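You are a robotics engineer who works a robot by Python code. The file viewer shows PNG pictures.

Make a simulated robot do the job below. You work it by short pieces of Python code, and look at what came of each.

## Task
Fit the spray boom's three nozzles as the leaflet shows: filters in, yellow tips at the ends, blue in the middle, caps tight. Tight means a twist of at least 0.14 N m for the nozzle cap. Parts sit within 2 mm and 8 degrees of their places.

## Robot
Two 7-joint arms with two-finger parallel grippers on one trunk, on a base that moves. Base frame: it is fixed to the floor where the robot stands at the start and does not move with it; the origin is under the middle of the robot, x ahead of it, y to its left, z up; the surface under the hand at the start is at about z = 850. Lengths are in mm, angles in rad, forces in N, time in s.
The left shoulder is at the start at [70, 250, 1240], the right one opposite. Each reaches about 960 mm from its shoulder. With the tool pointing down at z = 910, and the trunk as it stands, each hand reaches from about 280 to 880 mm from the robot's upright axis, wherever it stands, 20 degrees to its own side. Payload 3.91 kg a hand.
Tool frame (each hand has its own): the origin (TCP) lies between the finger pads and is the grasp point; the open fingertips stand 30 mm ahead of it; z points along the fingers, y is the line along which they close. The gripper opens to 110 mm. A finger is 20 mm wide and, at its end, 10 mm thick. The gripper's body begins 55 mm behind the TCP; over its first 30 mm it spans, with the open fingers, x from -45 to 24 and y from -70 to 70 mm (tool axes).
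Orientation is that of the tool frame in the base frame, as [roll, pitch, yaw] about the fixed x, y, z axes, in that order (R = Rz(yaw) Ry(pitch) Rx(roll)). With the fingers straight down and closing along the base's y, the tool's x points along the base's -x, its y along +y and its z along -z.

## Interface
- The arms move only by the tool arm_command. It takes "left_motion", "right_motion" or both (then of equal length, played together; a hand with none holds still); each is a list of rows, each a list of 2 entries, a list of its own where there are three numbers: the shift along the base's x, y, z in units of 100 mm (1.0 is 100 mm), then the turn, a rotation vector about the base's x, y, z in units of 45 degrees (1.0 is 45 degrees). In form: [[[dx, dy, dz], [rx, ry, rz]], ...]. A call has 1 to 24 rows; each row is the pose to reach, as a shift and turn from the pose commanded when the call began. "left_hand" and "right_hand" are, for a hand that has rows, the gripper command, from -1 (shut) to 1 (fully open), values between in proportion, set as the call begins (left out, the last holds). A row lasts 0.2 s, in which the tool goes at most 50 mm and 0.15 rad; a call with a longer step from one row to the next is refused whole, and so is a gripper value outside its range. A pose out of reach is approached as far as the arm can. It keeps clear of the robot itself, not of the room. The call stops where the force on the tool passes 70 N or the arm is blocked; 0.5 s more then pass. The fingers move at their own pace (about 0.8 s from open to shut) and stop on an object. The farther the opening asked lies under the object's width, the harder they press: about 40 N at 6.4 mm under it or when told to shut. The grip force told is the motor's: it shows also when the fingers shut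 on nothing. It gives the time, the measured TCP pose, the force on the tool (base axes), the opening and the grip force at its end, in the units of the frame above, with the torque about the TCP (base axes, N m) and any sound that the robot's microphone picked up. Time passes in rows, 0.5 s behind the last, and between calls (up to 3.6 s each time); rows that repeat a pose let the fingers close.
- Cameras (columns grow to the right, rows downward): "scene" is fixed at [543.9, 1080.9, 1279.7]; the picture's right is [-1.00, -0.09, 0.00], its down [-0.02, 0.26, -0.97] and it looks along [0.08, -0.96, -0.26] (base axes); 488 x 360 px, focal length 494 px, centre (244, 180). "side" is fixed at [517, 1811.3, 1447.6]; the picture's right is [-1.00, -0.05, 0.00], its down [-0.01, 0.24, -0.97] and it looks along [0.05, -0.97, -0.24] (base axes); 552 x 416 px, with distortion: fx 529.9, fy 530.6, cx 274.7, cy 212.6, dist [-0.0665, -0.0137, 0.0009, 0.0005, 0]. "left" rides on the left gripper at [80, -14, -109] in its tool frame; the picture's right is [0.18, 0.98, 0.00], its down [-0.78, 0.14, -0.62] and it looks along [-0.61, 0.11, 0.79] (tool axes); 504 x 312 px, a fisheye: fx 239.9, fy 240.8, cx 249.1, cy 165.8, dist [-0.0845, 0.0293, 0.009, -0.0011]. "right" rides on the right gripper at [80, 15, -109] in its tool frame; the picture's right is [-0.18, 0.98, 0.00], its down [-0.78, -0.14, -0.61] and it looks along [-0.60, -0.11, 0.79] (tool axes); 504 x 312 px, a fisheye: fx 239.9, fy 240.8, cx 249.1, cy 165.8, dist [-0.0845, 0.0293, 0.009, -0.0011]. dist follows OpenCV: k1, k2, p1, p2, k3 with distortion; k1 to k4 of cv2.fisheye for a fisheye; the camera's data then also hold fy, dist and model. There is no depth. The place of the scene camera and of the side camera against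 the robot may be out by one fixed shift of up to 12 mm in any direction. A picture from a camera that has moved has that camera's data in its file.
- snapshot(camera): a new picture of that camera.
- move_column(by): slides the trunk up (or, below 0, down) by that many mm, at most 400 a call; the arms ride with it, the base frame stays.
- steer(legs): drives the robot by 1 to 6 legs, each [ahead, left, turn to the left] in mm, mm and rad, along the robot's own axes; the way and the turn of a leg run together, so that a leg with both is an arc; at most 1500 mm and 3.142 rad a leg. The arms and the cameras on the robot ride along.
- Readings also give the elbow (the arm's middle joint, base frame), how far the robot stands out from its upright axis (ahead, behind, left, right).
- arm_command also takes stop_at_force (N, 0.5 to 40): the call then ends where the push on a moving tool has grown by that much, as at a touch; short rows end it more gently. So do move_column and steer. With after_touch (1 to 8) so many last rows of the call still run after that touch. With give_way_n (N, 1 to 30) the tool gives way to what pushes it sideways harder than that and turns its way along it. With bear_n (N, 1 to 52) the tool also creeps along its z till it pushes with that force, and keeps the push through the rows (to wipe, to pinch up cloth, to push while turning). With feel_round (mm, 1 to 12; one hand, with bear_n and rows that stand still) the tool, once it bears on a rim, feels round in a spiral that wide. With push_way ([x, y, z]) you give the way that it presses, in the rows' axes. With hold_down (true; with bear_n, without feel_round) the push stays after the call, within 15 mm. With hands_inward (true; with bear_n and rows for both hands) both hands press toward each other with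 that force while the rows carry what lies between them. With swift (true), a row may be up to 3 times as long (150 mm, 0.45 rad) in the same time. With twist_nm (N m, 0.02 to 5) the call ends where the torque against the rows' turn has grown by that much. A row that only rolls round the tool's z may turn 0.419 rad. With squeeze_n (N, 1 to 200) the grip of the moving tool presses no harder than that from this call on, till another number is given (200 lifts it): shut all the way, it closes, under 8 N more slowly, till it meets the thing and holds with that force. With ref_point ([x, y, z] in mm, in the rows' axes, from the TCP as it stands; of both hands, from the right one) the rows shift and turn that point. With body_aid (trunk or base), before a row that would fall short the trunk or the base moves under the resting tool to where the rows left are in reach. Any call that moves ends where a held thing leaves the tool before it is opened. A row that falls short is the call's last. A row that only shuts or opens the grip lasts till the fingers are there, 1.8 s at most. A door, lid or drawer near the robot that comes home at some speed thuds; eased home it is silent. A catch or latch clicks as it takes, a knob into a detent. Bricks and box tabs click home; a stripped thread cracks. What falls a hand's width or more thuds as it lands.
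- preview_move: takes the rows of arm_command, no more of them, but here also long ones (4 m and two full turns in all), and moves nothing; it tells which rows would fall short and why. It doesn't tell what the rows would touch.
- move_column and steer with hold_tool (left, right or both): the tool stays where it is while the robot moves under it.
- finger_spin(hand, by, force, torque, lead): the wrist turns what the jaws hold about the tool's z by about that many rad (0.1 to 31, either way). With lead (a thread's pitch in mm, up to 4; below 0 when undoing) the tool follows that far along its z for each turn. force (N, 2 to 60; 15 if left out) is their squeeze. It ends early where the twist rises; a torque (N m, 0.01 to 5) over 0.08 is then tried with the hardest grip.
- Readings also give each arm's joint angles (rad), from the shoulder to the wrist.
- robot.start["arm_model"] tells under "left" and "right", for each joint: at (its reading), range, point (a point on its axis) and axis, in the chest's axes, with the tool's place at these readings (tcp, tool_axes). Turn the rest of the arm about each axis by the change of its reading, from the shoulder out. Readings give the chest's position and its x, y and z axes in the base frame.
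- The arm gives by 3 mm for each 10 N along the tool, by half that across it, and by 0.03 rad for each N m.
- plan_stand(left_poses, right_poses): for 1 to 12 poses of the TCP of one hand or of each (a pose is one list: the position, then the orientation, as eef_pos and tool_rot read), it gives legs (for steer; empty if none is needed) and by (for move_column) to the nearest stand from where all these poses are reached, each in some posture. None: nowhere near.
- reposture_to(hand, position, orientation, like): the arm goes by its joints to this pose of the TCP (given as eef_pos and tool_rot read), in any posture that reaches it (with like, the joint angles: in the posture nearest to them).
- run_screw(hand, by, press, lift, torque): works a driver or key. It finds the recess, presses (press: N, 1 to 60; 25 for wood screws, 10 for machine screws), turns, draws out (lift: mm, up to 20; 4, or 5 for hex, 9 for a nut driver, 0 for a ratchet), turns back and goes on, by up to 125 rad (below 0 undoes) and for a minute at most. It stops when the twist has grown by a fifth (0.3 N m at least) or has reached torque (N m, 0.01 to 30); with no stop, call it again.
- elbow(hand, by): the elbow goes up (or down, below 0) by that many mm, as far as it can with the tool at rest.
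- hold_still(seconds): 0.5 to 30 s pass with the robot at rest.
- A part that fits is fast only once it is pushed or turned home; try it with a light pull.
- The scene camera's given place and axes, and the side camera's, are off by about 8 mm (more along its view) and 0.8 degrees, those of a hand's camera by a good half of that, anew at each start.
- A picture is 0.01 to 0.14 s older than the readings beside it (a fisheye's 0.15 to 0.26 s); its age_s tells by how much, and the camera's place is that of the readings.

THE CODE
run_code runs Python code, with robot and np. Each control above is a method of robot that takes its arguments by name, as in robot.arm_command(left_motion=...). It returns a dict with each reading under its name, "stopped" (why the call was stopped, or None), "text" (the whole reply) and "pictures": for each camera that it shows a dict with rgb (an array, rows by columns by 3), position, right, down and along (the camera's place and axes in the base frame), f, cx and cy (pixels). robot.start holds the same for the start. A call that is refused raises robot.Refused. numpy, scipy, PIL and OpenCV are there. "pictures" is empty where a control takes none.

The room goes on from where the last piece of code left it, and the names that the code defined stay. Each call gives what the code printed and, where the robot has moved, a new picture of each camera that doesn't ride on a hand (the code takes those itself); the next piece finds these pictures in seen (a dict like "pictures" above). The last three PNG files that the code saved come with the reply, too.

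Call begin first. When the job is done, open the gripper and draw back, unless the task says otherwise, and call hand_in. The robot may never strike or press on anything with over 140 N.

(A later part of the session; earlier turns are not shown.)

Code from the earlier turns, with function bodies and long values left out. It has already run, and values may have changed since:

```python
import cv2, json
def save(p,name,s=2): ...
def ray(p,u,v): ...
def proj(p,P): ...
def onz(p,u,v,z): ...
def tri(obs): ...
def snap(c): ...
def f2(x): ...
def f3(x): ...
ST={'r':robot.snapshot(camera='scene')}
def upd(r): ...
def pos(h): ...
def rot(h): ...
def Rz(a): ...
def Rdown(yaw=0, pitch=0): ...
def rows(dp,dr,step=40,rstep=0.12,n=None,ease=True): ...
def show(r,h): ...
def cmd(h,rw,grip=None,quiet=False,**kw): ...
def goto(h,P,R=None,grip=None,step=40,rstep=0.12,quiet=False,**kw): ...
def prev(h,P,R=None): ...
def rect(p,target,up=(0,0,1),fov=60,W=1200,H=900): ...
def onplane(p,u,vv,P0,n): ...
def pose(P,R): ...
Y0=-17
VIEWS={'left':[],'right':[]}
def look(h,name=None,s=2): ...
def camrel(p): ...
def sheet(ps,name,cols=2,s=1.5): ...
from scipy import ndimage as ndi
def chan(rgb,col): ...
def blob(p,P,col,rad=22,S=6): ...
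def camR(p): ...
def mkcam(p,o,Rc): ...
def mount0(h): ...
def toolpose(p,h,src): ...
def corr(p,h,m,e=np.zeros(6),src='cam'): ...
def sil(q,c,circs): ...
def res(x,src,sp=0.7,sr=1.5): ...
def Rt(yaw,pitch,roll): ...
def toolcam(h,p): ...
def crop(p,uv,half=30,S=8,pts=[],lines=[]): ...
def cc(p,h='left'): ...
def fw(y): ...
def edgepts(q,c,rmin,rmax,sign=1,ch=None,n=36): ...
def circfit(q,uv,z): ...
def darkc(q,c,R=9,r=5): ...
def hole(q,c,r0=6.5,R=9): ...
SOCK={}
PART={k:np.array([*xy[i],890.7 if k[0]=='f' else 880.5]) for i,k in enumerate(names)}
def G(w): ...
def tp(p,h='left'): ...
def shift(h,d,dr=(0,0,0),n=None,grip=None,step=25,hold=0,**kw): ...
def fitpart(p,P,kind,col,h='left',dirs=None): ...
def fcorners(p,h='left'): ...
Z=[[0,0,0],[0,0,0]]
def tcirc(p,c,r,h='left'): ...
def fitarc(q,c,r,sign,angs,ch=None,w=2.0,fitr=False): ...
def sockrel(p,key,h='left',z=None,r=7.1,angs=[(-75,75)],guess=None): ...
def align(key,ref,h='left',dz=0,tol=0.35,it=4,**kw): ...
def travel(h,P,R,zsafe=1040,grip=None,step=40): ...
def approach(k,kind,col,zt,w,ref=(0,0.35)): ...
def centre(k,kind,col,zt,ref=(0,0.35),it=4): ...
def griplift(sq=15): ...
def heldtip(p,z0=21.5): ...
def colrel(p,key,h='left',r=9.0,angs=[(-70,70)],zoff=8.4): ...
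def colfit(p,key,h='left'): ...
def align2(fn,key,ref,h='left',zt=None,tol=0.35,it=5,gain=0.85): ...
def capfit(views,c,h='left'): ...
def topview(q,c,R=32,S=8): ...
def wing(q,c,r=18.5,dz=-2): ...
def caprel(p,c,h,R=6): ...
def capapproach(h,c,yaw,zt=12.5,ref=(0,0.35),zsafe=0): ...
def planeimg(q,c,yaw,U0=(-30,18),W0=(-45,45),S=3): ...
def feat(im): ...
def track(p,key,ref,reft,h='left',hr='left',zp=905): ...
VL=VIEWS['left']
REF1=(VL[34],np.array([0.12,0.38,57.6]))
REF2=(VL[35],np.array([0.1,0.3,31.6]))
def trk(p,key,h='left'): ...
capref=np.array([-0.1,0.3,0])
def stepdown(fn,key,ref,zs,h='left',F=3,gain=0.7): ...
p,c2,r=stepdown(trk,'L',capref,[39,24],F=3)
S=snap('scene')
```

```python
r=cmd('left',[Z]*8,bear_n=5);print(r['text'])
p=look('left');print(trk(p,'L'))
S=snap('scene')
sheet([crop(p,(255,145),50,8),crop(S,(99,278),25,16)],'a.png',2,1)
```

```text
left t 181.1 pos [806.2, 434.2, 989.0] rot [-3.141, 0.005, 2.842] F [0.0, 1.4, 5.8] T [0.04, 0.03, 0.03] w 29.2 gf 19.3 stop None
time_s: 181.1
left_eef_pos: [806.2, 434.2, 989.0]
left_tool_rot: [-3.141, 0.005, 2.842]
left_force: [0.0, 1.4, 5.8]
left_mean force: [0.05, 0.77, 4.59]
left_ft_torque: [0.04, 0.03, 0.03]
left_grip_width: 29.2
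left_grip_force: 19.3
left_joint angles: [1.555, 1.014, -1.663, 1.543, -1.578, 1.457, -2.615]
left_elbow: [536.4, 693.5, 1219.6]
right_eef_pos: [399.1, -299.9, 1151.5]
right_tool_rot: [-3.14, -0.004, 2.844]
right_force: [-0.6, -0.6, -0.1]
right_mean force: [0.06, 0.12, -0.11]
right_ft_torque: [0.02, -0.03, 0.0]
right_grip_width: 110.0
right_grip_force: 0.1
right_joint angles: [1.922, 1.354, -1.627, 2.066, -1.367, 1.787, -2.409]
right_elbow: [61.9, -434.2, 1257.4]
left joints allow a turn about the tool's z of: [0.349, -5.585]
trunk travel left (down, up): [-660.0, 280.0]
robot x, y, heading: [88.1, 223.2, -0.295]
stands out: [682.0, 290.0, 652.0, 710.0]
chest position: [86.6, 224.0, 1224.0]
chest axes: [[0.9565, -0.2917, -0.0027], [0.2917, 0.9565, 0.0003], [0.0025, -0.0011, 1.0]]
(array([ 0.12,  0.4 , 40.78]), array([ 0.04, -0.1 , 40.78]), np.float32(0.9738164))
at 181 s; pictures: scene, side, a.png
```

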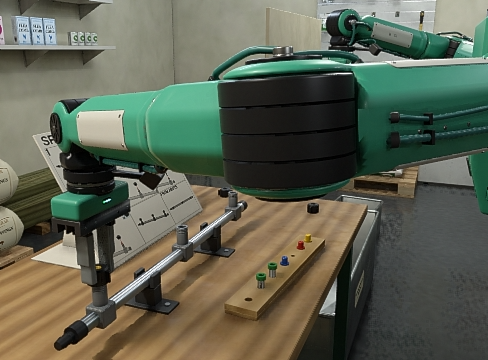

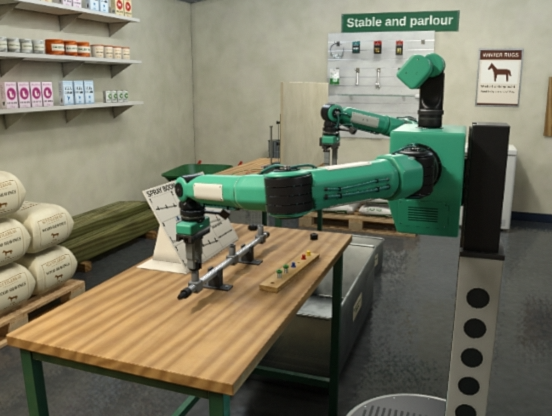

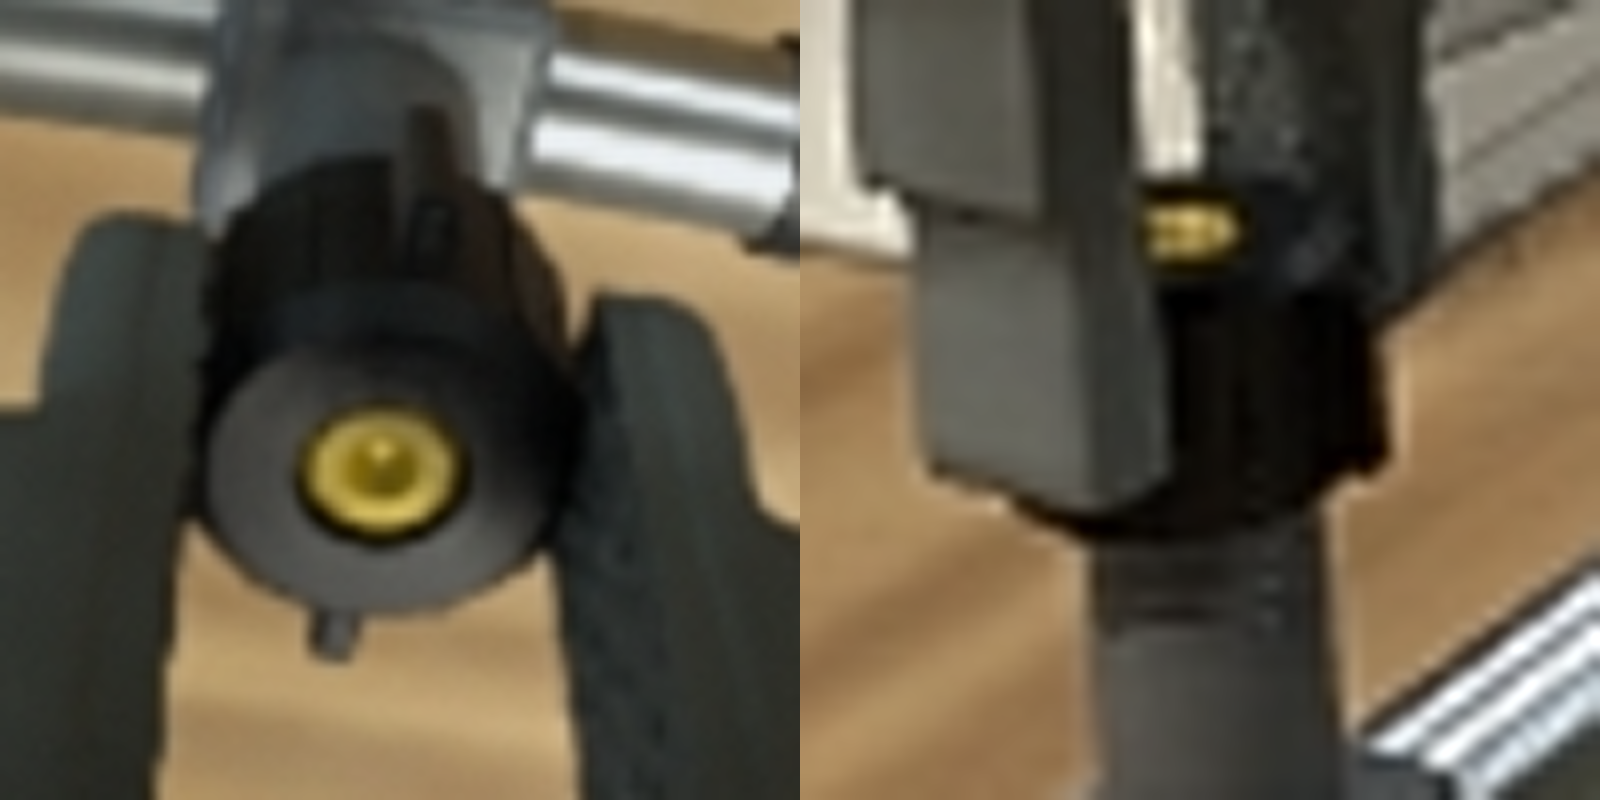

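```python
def turn(h,ang,per=0.14,hold=0,dz=0,**kw):
    n=int(np.ceil(abs(ang)/per-1e-6));rw=rows([0,0,dz],[0,0,ang],n=n);rw+=[rw[-1]]*hold
    y0=rot(h);r=cmd(h,rw,**kw)
    ex={k:v for k,v in r.items() if k.startswith(h) and ('mean' in k or 'allow' in k)}
    print('   turned',round(float((rot(h)*y0.inv()).as_rotvec()[2]),3),ex,[l for l in r['text'].split('\n') if 'sound' in l.lower() or 'heard' in l.lower()])
    return r
r=turn('left',np.pi,per=0.14,bear_n=2,twist_nm=0.12)
if not r['stopped']:
    r=turn('left',-1.5,per=0.1,bear_n=5,twist_nm=0.1)
if not r['stopped']:
    r=turn('left',-1.64,per=0.1,bear_n=5,twist_nm=0.1)
p=look('left');S=snap('scene')
sheet([crop(p,(255,145),50,8),crop(S,(99,278),25,16)],'a.png',2,1)
```

```text
left t 186.1 pos [805.3, 434.2, 986.5] rot [-3.138, 0.003, -0.291] F [-1.5, -0.3, 2.5] T [-0.06, 0.02, -0.02] w 29.2 gf 19.1 stop None
   turned -3.133 {"left joints allow a turn about the tool's z of": [3.491, -2.443]} []
left t 189.4 pos [806.6, 432.7, 984.4] rot [-3.137, 0.0, -1.793] F [-0.1, -2.9, 5.8] T [-0.08, 0.03, 0.0] w 29.2 gf 19.4 stop None
   turned -1.502 {"left joints allow a turn about the tool's z of": [1.92, -3.84]} []
left t 193.2 pos [805.5, 434.1, 983.4] rot [-3.138, 0.0, 2.849] F [-2.3, -0.7, 3.3] T [-0.03, -0.02, 0.06] w 29.2 gf 19.5 stop None
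   turned -1.641 {"left joints allow a turn about the tool's z of": [0.349, -5.585]} []
at 193 s; pictures: scene, side, a.png
```

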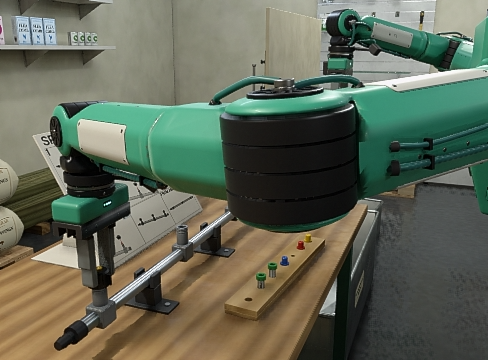

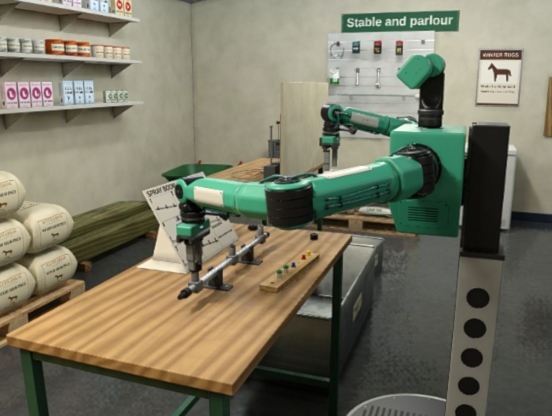

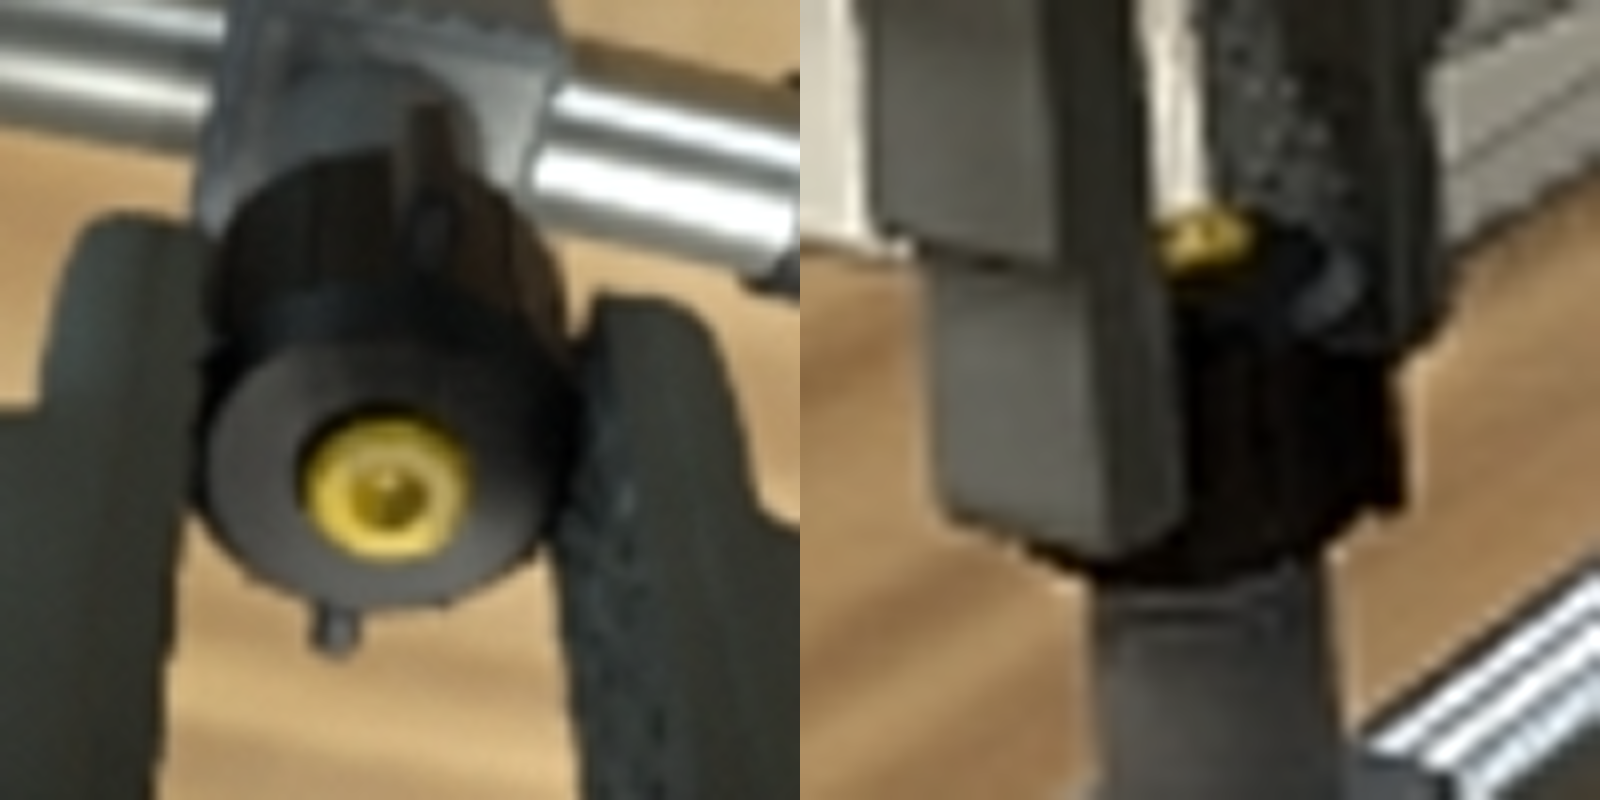

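```python
def regrip(h,ang=np.pi,sq=20):
    cmd(h,[Z]*3,grip=G(60),quiet=True)
    r=turn(h,ang,per=0.14,hold=1,quiet=True)
    assert not r['stopped'],r['stopped']
    p=look(h)
    r=cmd(h,[Z]*8,grip=-1,squeeze_n=sq)
    return p
p0=regrip('left')
r=turn('left',-1.5,per=0.1,bear_n=5,twist_nm=0.1)
if not r['stopped']:
    r=turn('left',-1.64,per=0.1,bear_n=5,twist_nm=0.1)
p=look('left');S=snap('scene');print(ST['r']['left_elbow'])
sheet([crop(p0,(255,145),50,6),crop(p,(255,145),50,6),crop(S,(99,278),25,12)],'a.png',3,1)
```

```text
turned 3.137 {"left joints allow a turn about the tool's z of": [3.491, -2.443]} []
left t 202.9 pos [806.8, 433.4, 981.4] rot [-3.137, 0.005, -0.297] F [1.9, -2.0, -0.5] T [-0.06, 0.15, -0.02] w 28.8 gf 19.3 stop None
left t 206.3 pos [806.4, 432.8, 981.1] rot [-3.135, 0.004, -1.791] F [-0.4, -0.6, 5.6] T [0.01, 0.06, 0.04] w 28.8 gf 19.5 stop None
   turned -1.494 {"left joints allow a turn about the tool's z of": [1.92, -4.014]} []
left t 210.1 pos [806.0, 433.6, 979.7] rot [-3.139, 0.007, 2.853] F [-0.6, -0.4, 5.3] T [-0.01, 0.03, 0.01] w 28.8 gf 19.4 stop None
   turned -1.639 {"left joints allow a turn about the tool's z of": [0.349, -5.585]} []
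[535.9, 692.5, 1184.8]
at 210 s; pictures: scene, side, a.png
```

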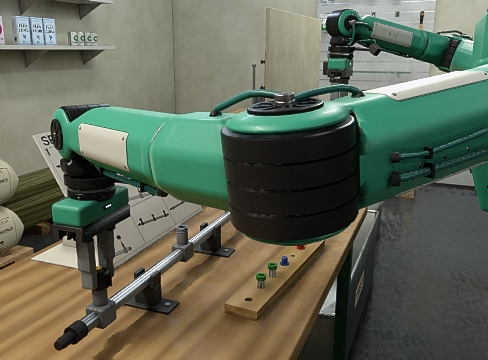

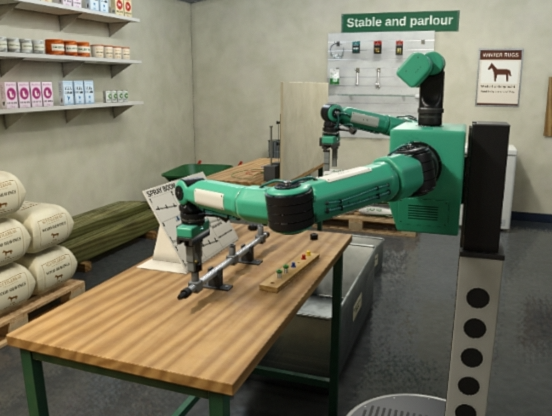

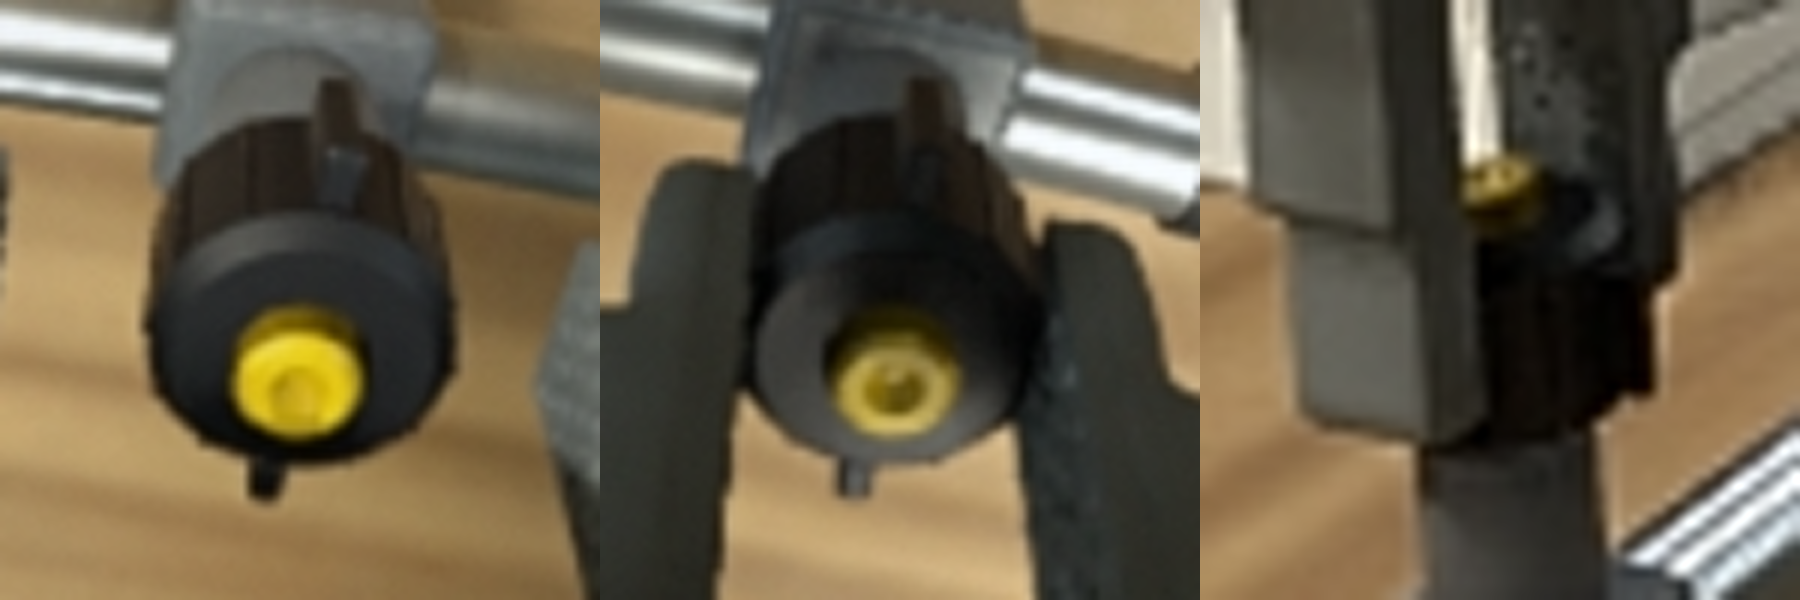

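```python
def regrip(h,ang=np.pi,sq=20,dz=1.5):
    cmd(h,[Z]*3,grip=G(60),quiet=True)
    r=turn(h,ang,per=0.14,hold=1,dz=dz,quiet=True)
    assert not r['stopped'],r['stopped']
    p=look(h)
    r=cmd(h,[Z]*8,grip=-1,squeeze_n=sq)
    return p
def half(h,per=0.07,tw=0.1):
    for a in (-1.57,-1.57):
        r=turn(h,a,per=per,bear_n=4,twist_nm=tw)
        if r['stopped']: break
    return r
p0=regrip('left');r=half('left')
p=look('left');S=snap('scene');print(ST['r']['left_elbow'])
sheet([crop(p0,(255,145),50,6),crop(p,(255,145),50,6),crop(S,(99,278),25,12)],'a.png',3,1)
```

```text
turned -3.14 {"left joints allow a turn about the tool's z of": [3.491, -2.443]} []
left t 219.6 pos [805.1, 434.0, 978.5] rot [-3.136, 0.009, -0.292] F [1.6, -1.9, -0.2] T [-0.02, -0.05, 0.0] w 29.0 gf 19.5 stop None
left t 224.6 pos [806.5, 433.6, 976.9] rot [-3.136, 0.005, -1.86] F [-1.0, -2.3, 4.2] T [-0.03, 0.02, 0.02] w 29.0 gf 19.8 stop None
   turned -1.568 {"left joints allow a turn about the tool's z of": [1.92, -4.014]} []
left t 229.5 pos [806.1, 432.7, 977.2] rot [-3.136, 0.007, 2.857] F [3.1, -0.8, 3.2] T [0.02, 0.02, 0.03] w 29.0 gf 20.0 stop None
   turned -1.566 {"left joints allow a turn about the tool's z of": [0.349, -5.585]} []
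[536.6, 693.2, 1180.6]
at 230 s; pictures: scene, side, a.png
```

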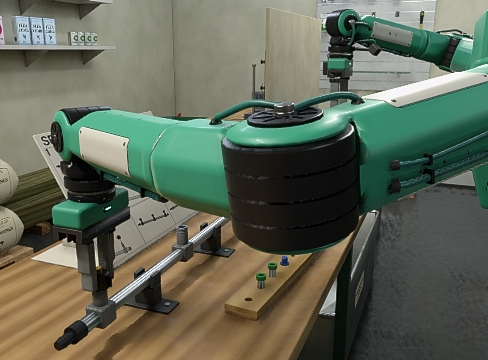

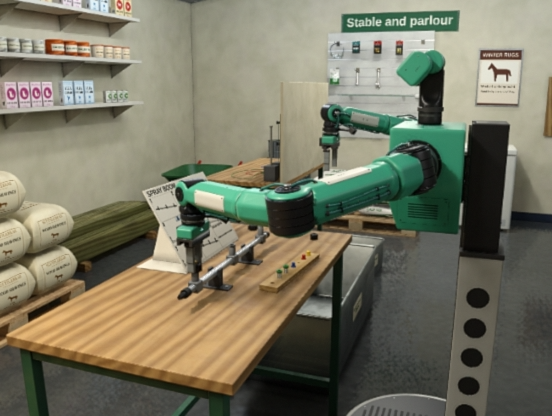

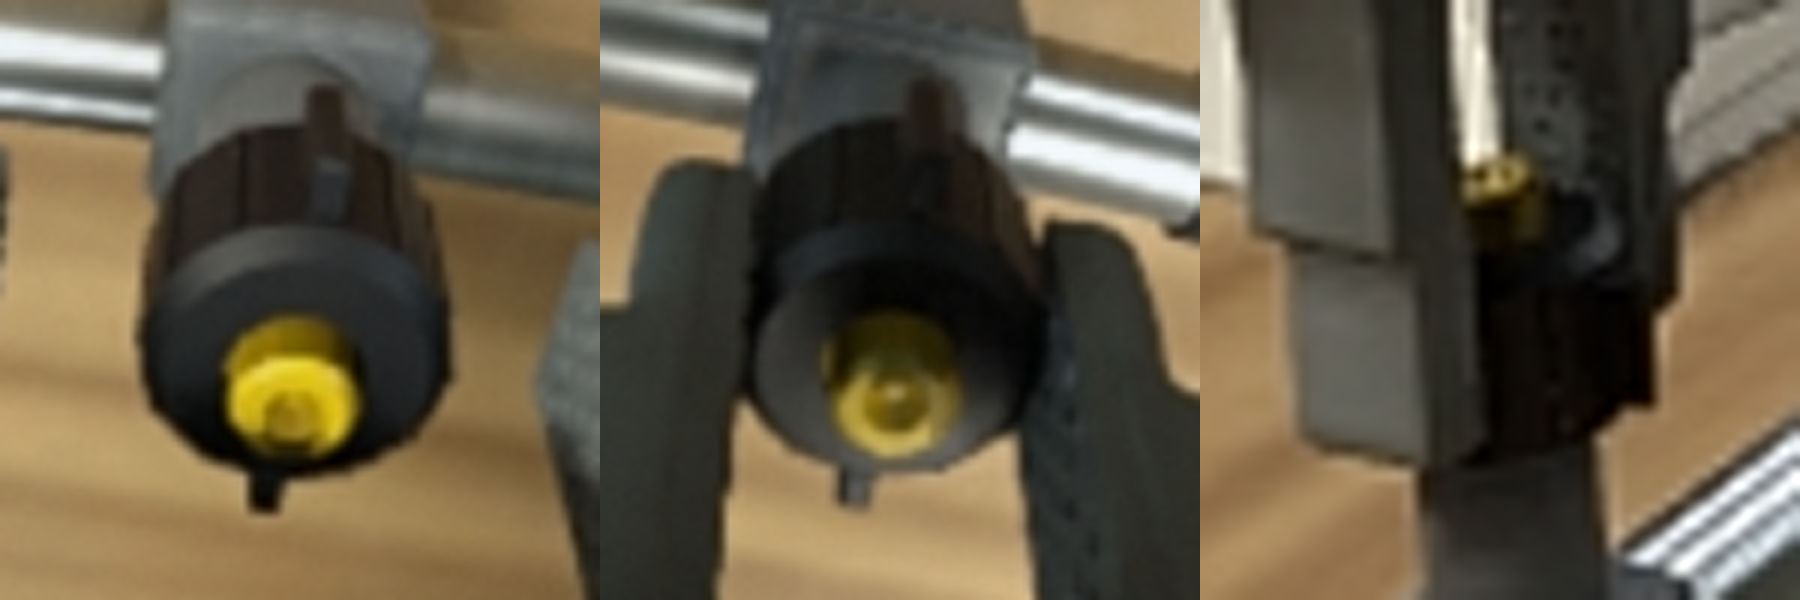

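```python
p0=regrip('left',dz=2);r=half('left')
p=look('left');S=snap('scene');print(ST['r']['left_elbow'])
sheet([crop(p0,(255,145),50,6),crop(p,(255,145),50,6),crop(S,(99,278),25,12)],'a.png',3,1)
```

```text
turned 3.133 {"left joints allow a turn about the tool's z of": [3.491, -2.443]} []
left t 239.7 pos [806.0, 433.4, 974.5] rot [-3.138, 0.006, -0.293] F [0.9, -2.1, -0.3] T [-0.07, 0.0, -0.01] w 29.0 gf 19.9 stop None
left t 244.8 pos [806.3, 433.1, 974.7] rot [-3.138, 0.003, -1.861] F [-2.1, -2.6, 2.3] T [0.0, -0.01, 0.02] w 29.0 gf 19.2 stop None
   turned -1.568 {"left joints allow a turn about the tool's z of": [1.92, -4.014]} []
left t 249.8 pos [806.3, 432.9, 975.4] rot [-3.14, 0.001, 2.859] F [-2.6, -1.9, 3.3] T [-0.04, -0.07, 0.11] w 29.0 gf 19.6 stop None
   turned -1.563 {"left joints allow a turn about the tool's z of": [0.349, -5.585]} []
[535.4, 688.6, 1171.9]
at 250 s; pictures: scene, side, a.png
```

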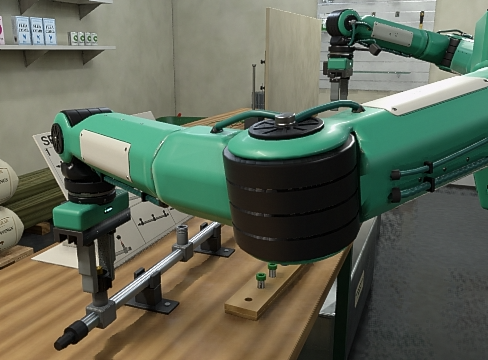

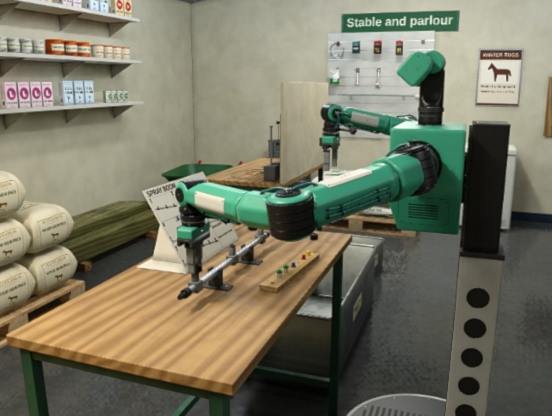

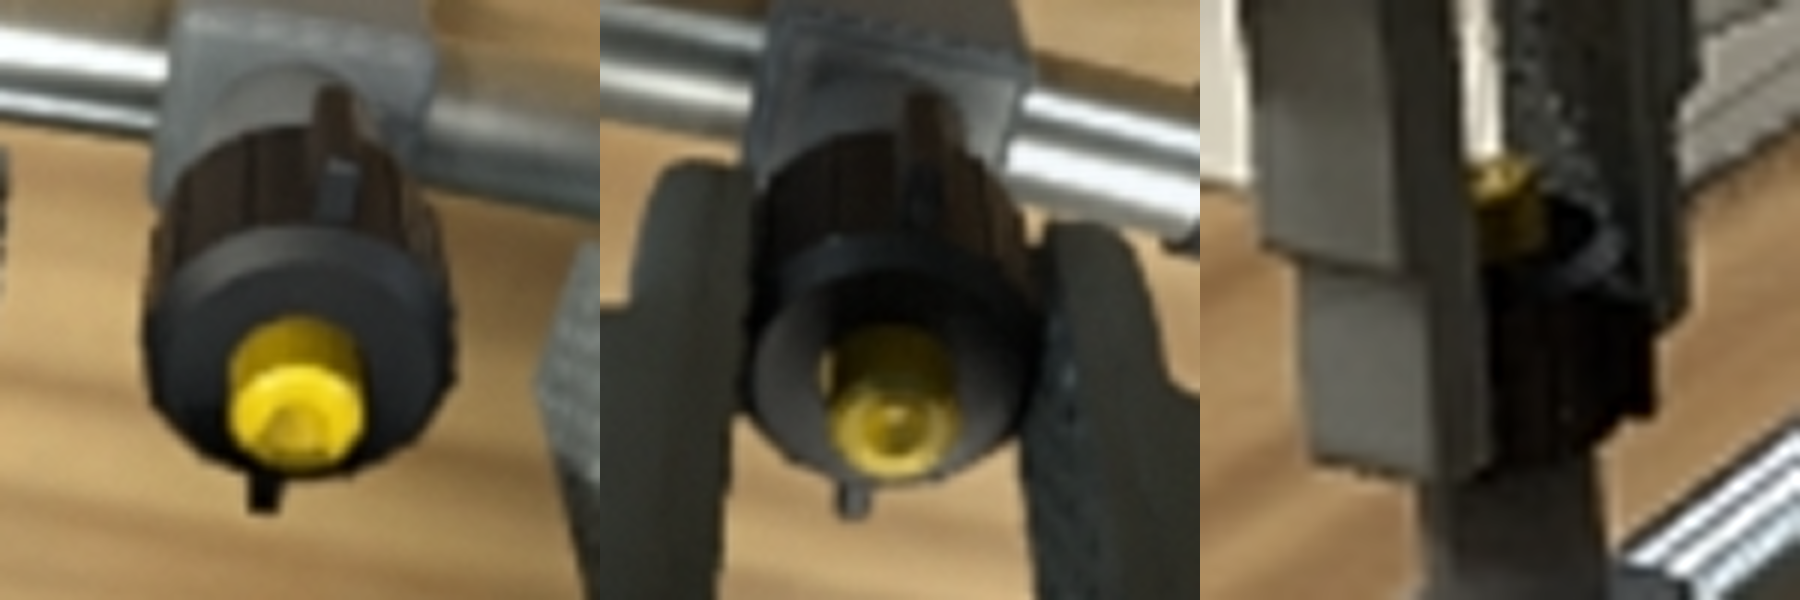

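```python
def tq(h,n=5):
    v=[]
    for i in range(n):
        r=upd(robot.hold_still(seconds=0.5));v.append(r[h+'_ft_torque'][2])
    return np.mean(v),v
print(tq('left'))
for i in range(5):
    r=turn('left',-0.06,per=0.02,twist_nm=0.1)
    m,v=tq('left',3);print(round(m,3),v)
    if m>0.18: break
```

```text
(np.float64(0.08), [0.08, 0.09, 0.1, 0.05, 0.08])
left t 253.3 pos [806.4, 432.9, 975.4] rot [-3.139, 0.001, 2.791] F [-2.7, -0.7, 3.5] T [-0.01, -0.02, 0.11] w 29.0 gf 19.4 stop None
   turned -0.068 {"left joints allow a turn about the tool's z of": [0.175, -5.76]} []
0.127 [0.12, 0.13, 0.13]
left t 255.7 pos [806.4, 432.9, 975.3] rot [3.141, 0.002, 2.733] F [-1.3, -3.3, 3.4] T [0.02, -0.05, 0.15] w 29.0 gf 20.0 stop None
   turned -0.058 {"left joints allow a turn about the tool's z of": [0.175, -5.76]} []
0.163 [0.16, 0.15, 0.18]
left t 258.0 pos [806.4, 432.9, 975.3] rot [-3.142, 0.002, 2.681] F [-4.5, -1.0, 3.8] T [-0.01, -0.02, 0.19] w 29.0 gf 19.5 stop None
   turned -0.052 {"left joints allow a turn about the tool's z of": [0.175, -5.76]} []
0.19 [0.19, 0.18, 0.2]
at 259 s; pictures: scene, side
```

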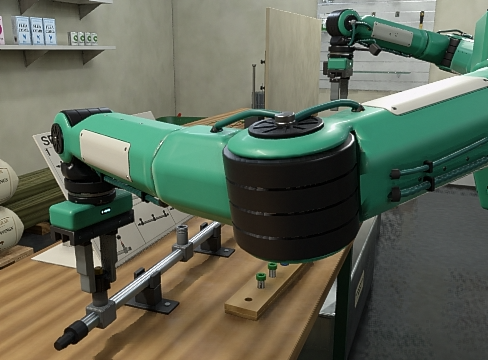

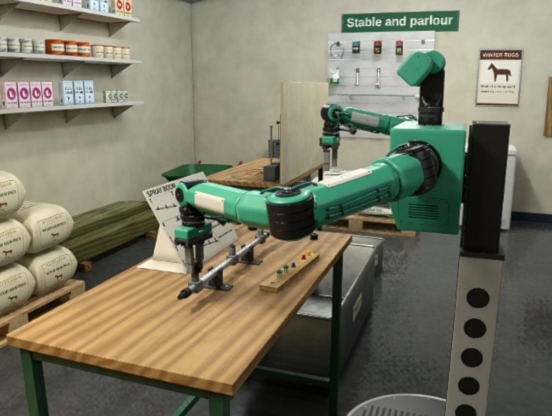

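```python
r=turn('left',-0.025,per=0.0125,twist_nm=0.1);print(tq('left',6))
cmd('left',[Z]*3,grip=G(60));print('zero',tq('left',6))
shift('left',[0,0,45],n=4,hold=1)
p=look('left');S=snap('scene')
sheet([crop(p,(255,125),50,8),crop(S,(99,280),25,16)],'a.png',2,1)
```

```text
left t 260.0 pos [806.4, 432.9, 975.3] rot [-3.14, 0.002, 2.657] F [-3.2, -1.1, 5.5] T [-0.01, 0.0, 0.21] w 29.0 gf 19.6 stop None
   turned -0.021 {"left joints allow a turn about the tool's z of": [0.175, -5.76]} []
(np.float64(0.15666666666666665), [0.18, 0.16, 0.13, 0.19, 0.15, 0.13])
left t 264.8 pos [806.6, 436.0, 974.1] rot [-3.138, 0.001, 2.655] F [-0.2, -0.1, 0.6] T [0.0, -0.02, 0.0] w 59.8 gf 0.1 stop None
zero (np.float64(0.01), [0.03, 0.0, 0.0, 0.05, -0.03, 0.01])
left t 269.0 pos [809.0, 434.1, 1016.5] rot [-3.14, -0.003, 2.647] F [0.2, -0.6, -0.1] T [0.02, -0.01, 0.03] w 59.8 gf 0.0 stop None
at 269 s; pictures: scene, side, a.png
```

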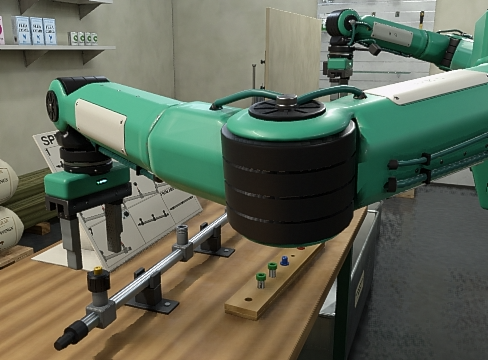

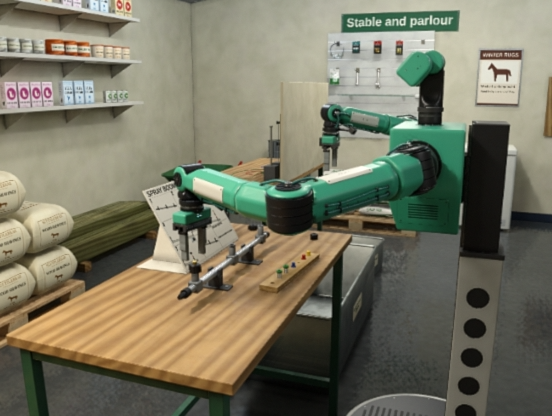

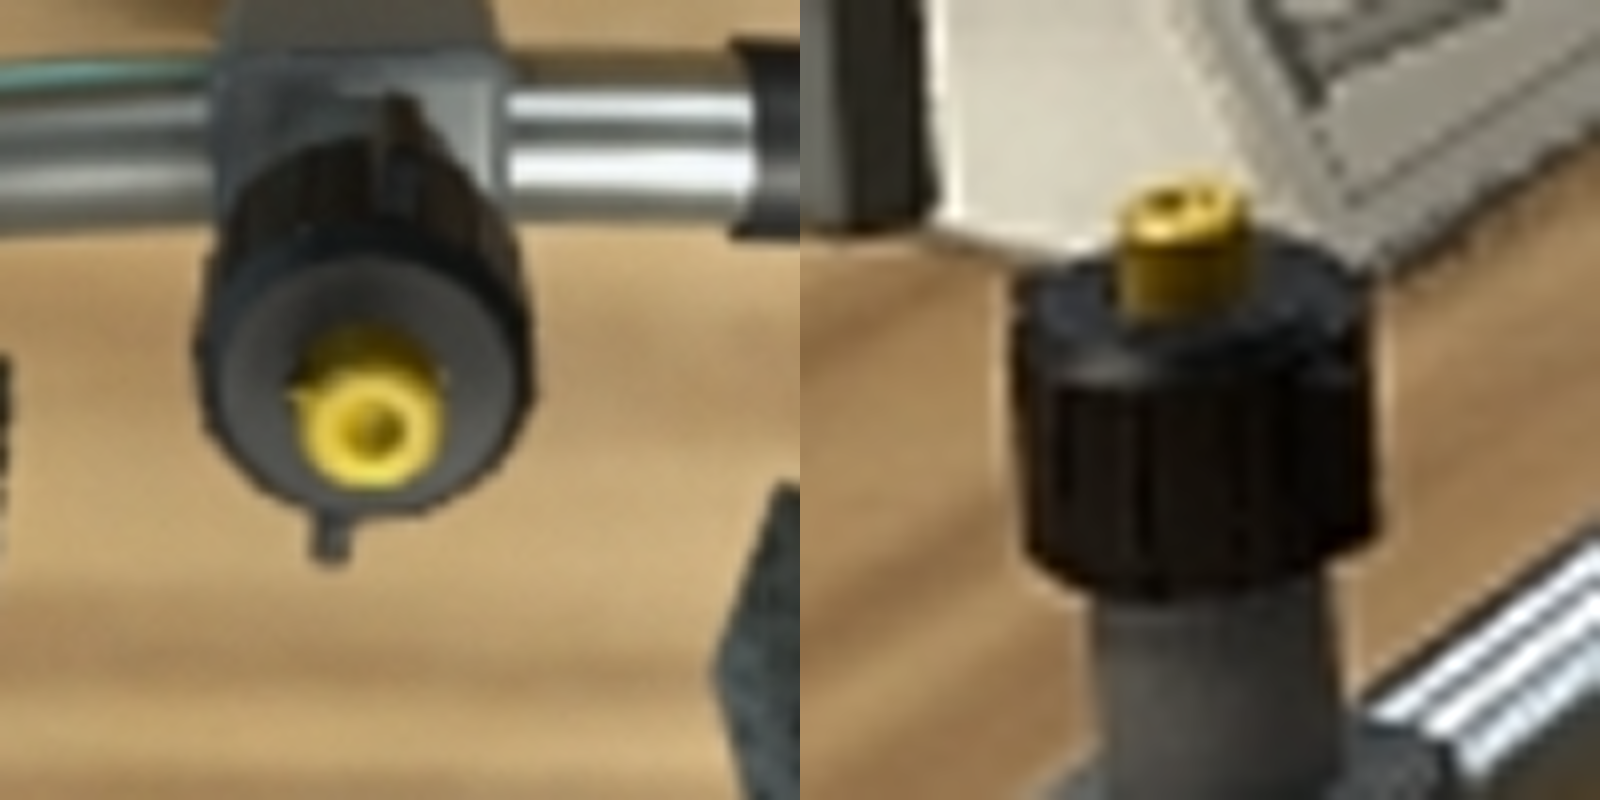

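```python
turn('left',np.pi,quiet=True)
goto('left',[806.2,433.6,977],None,step=10,stop_at_force=5)
p=look('left')
cmd('left',[Z]*8,grip=-1,squeeze_n=30)
print(tq('left',4))
for i in range(5):
    r=turn('left',-0.02,per=0.01,twist_nm=0.25)
    m,v=tq('left',3);print(round(m,3),v)
    if m>0.2: break
p2=look('left')
sheet([crop(p,(255,145),50,8),crop(p2,(255,145),50,8)],'a.png',2,1)
```

```text
turned -3.139 {"left joints allow a turn about the tool's z of": [3.316, -2.618]} []
left t 276.1 pos [806.2, 434.8, 976.3] rot [-3.14, 0.003, -0.497] F [0.3, 0.7, 0.4] T [-0.03, 0.0, 0.0] w 59.8 gf 0.1 stop None
left t 278.8 pos [806.0, 432.6, 977.6] rot [-3.14, 0.006, -0.498] F [-2.3, -1.2, 0.2] T [0.01, -0.04, 0.03] w 29.1 gf 26.4 stop None
(np.float64(0.025), [0.02, 0.06, -0.03, 0.05])
left t 281.5 pos [806.0, 432.6, 977.6] rot [-3.14, 0.005, -0.51] F [-2.6, -3.3, -2.5] T [-0.04, 0.01, 0.2] w 29.1 gf 26.5 stop None
   turned -0.012 {"left joints allow a turn about the tool's z of": [3.316, -2.793]} []
0.18 [0.16, 0.17, 0.21]
left t 283.5 pos [806.0, 432.6, 977.6] rot [-3.14, 0.006, -0.523] F [-3.7, -3.5, -2.0] T [-0.02, -0.07, 0.21] w 29.1 gf 26.6 stop None
   turned -0.013 {"left joints allow a turn about the tool's z of": [3.142, -2.793]} []
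0.21 [0.21, 0.24, 0.18]
at 285 s; pictures: scene, side, a.png
```

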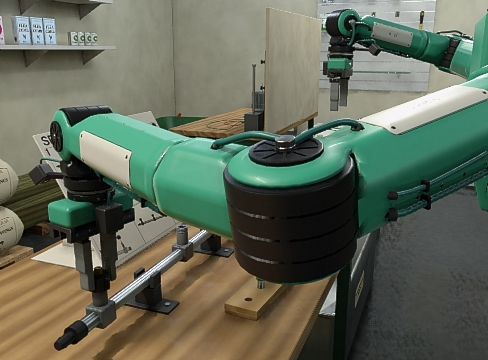

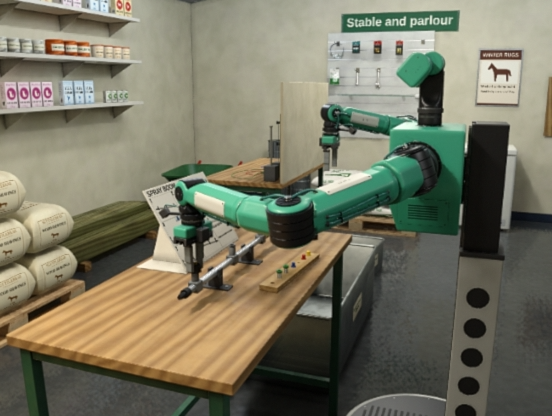

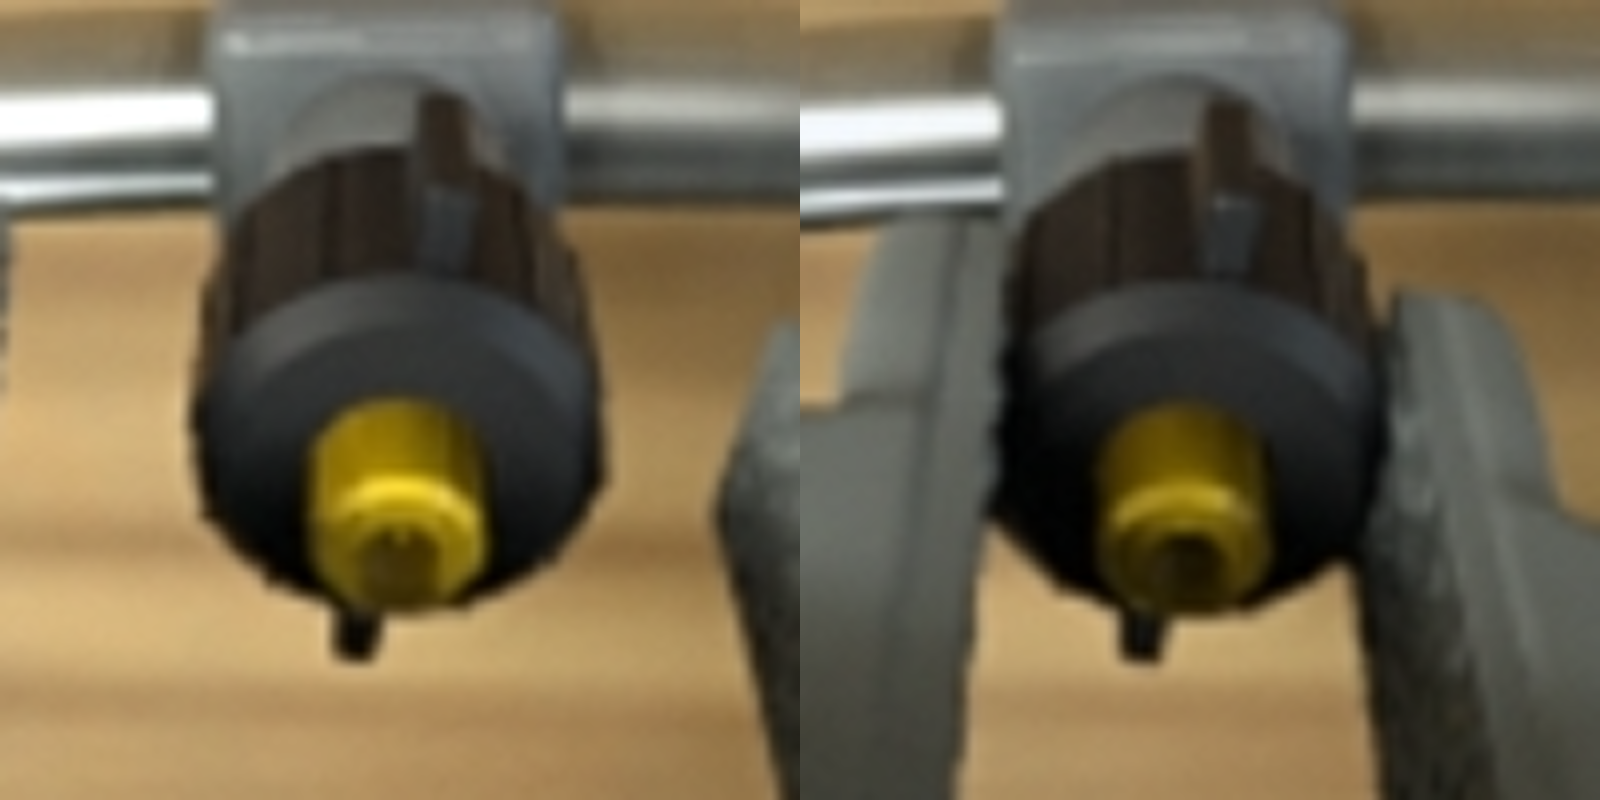

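```python
cmd('left',[Z]*3,grip=G(60),quiet=True)
shift('left',[0,0,60],n=4,quiet=True)
turn('left',-1.5,quiet=True)
goto('left',[790,420,1045],Rdown(Y0))
print(ST['r']['left_elbow'],ST['r']['left_joint angles'])
r=upd(robot.elbow(hand='left',by=1250-ST['r']['left_elbow'][2]));print(r['left_elbow'],r['left_joint angles'])
def fitcollar(p,k):
    P,Rr=tp(p);t=Rr.inv().apply(PART[k]-P)
    a=p['rgb'].astype(float);ch=(a[...,1]-a[...,0])/(a.sum(2)+40)
    t2,rr,e=fitarc(toolcam('left',p),t,8.85,-1,[(80,280)],ch=ch,w=3.2)
    return t2,t,e
def fpick(k):
    travel('left',PART[k]+[0,0,42],Rdown(Y0),grip=G(32))
    ref=np.array([0,0.35,0])
    p,c2,r=stepdown(lambda p,k,h:fitcollar(p,k),k,ref,[33,23.3],F=5)
    assert not r['stopped']
    for i in range(4):
        if abs(c2[0]-ref[0])<1.0 and abs(c2[1]-ref[1])<0.6: break
        d=tp(p)[1].apply((c2-ref)*[.7,.7,0]);shift('left',[d[0],d[1],0],n=3,quiet=True,stop_at_force=5)
        p=look('left');c2,c,e=fitcollar(p,k);print(c2,c,e)
    return p,c2
p,c2=fpick('f2')
sheet([crop(p,(255,145),50,8,fcorners(p),[tcirc(p,c2,9),tcirc(p,c2+[0,0,8.4],9)])],'a.png',1,1)
```

```text
turned -1.507 {"left joints allow a turn about the tool's z of": [1.745, -4.189]} []
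left t 293.0 pos [791.8, 420.3, 1046.2] rot [-3.137, 0.004, 2.843] F [0.1, 0.1, -0.6] T [-0.02, 0.0, 0.0] w 59.6 gf 0.1 stop None
[535.0, 689.4, 1188.4] [1.358, 1.005, -1.253, 1.609, -1.681, 1.703, -2.566]
[536.5, 694.8, 1246.3] [1.649, 1.021, -1.662, 1.609, -1.532, 1.538, -2.557]
off [ 0.11  1.27 42.14] pred [ 0.27  1.92 42.14] 0.22 d [0.16 0.91]
left t 299.9 pos [579.5, 270.3, 923.3] rot [3.14, -0.003, 2.848] F [0.6, 0.9, 0.5] T [-0.04, -0.02, 0.04] w 31.9 gf 0.1 stop None
off [ 2.31 -0.7  32.98] pred [ 0.87 -0.8  32.98] 0.17 d [-2.51 -0.34]
left t 301.6 pos [578.6, 268.2, 912.2] rot [3.14, -0.003, 2.848] F [0.0, 0.0, 0.0] T [0.03, -0.03, -0.01] w 31.9 gf 0.2 stop None
off [ 0.03 -0.04 21.66] pred [-0.27  0.36 21.66] 0.13
at 302 s; pictures: scene, side, a.png
```

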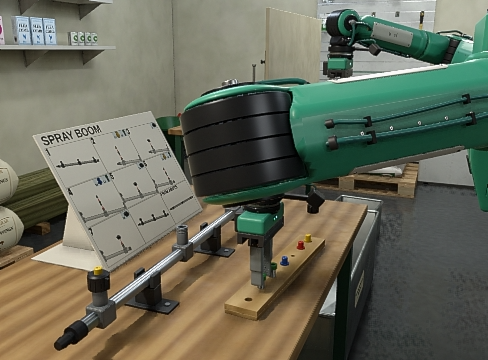

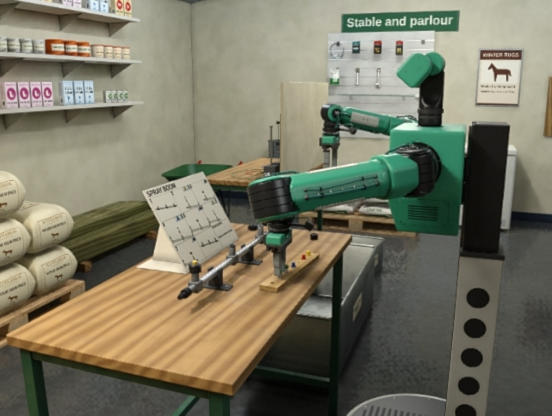

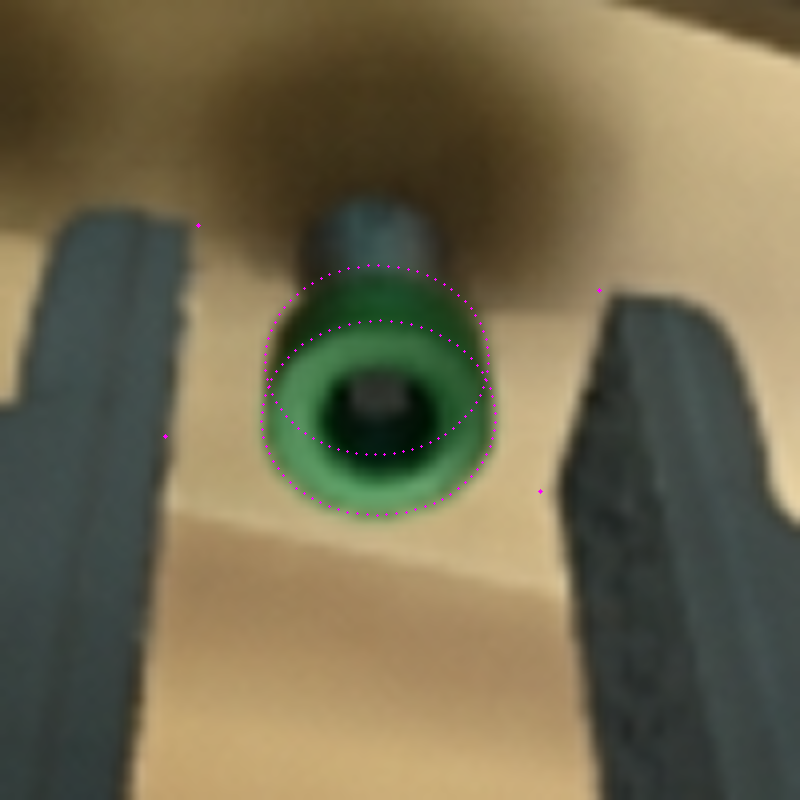

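```python
def fcarry(key,ztop):
    r=cmd('left',[Z]*7,grip=-1,squeeze_n=15)
    assert 15.5<r['left_grip_width']<19
    r=shift('left',[0,0,25],n=8,stop_at_force=8);assert not r['stopped']
    shift('left',[0,0,35],n=3,hold=2,quiet=True)
    p=look('left');m,rr,e=fitarc(toolcam('left',p),[0,0.4,ztop+31.3],6.3,1,[(-90,90)]);print('mesh',m,e)
    im=crop(p,(255,135),40,7,[],[tcirc(p,m,6.3)])
    travel('left',SOCK[key]+[0,0,70],Rdown(Y0))
    p,c2,r=stepdown(sockrel,key,m,[m[2]+8,m[2]+4])
    S=snap('scene')
    sheet([im,crop(p,(255,135),40,7,[],[tcirc(p,m,6.3),tcirc(p,c2,7.1)]),crop(S,proj(S,SOCK[key]),20,14)],'a.png',3,1)
    return m,p,c2
mesh,p,c2=fcarry('M',21.9)
```

```text
left t 304.6 pos [578.5, 268.2, 912.6] rot [-3.14, -0.004, 2.85] F [0.7, -0.4, 2.4] T [-0.01, -0.02, 0.01] w 17.3 gf 12.1 stop None
left t 306.8 pos [578.9, 267.3, 937.9] rot [-3.141, 0.003, 2.846] F [-0.5, -0.1, 0.2] T [-0.01, 0.01, -0.01] w 17.3 gf 11.5 stop None
mesh [-1.31  0.28 53.2 ] 0.14404033490962287
off [-0.18  1.6  67.33] pred [ 0.22  2.22 67.33] 0.1 d [-0.69  1.59]
left t 314.4 pos [733.9, 193.3, 1009.9] rot [3.137, 0.0, 2.845] F [-0.3, 0.0, 0.1] T [-0.02, 0.02, -0.01] w 17.3 gf 11.8 stop None
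off [ 0.42  1.43 61.74] pred [ 1.12  0.99 61.74] 0.22 d [-1.31  1.6 ]
left t 315.5 pos [734.9, 194.5, 1006.2] rot [3.137, 0.004, 2.844] F [-0.1, 0.0, -0.6] T [-0.01, -0.02, -0.01] w 17.3 gf 11.7 stop None
off [-0.01 -0.6  58.1 ] pred [ 1.3  -0.32 58.1 ] 0.23
at 315 s; pictures: scene, side, a.png
```

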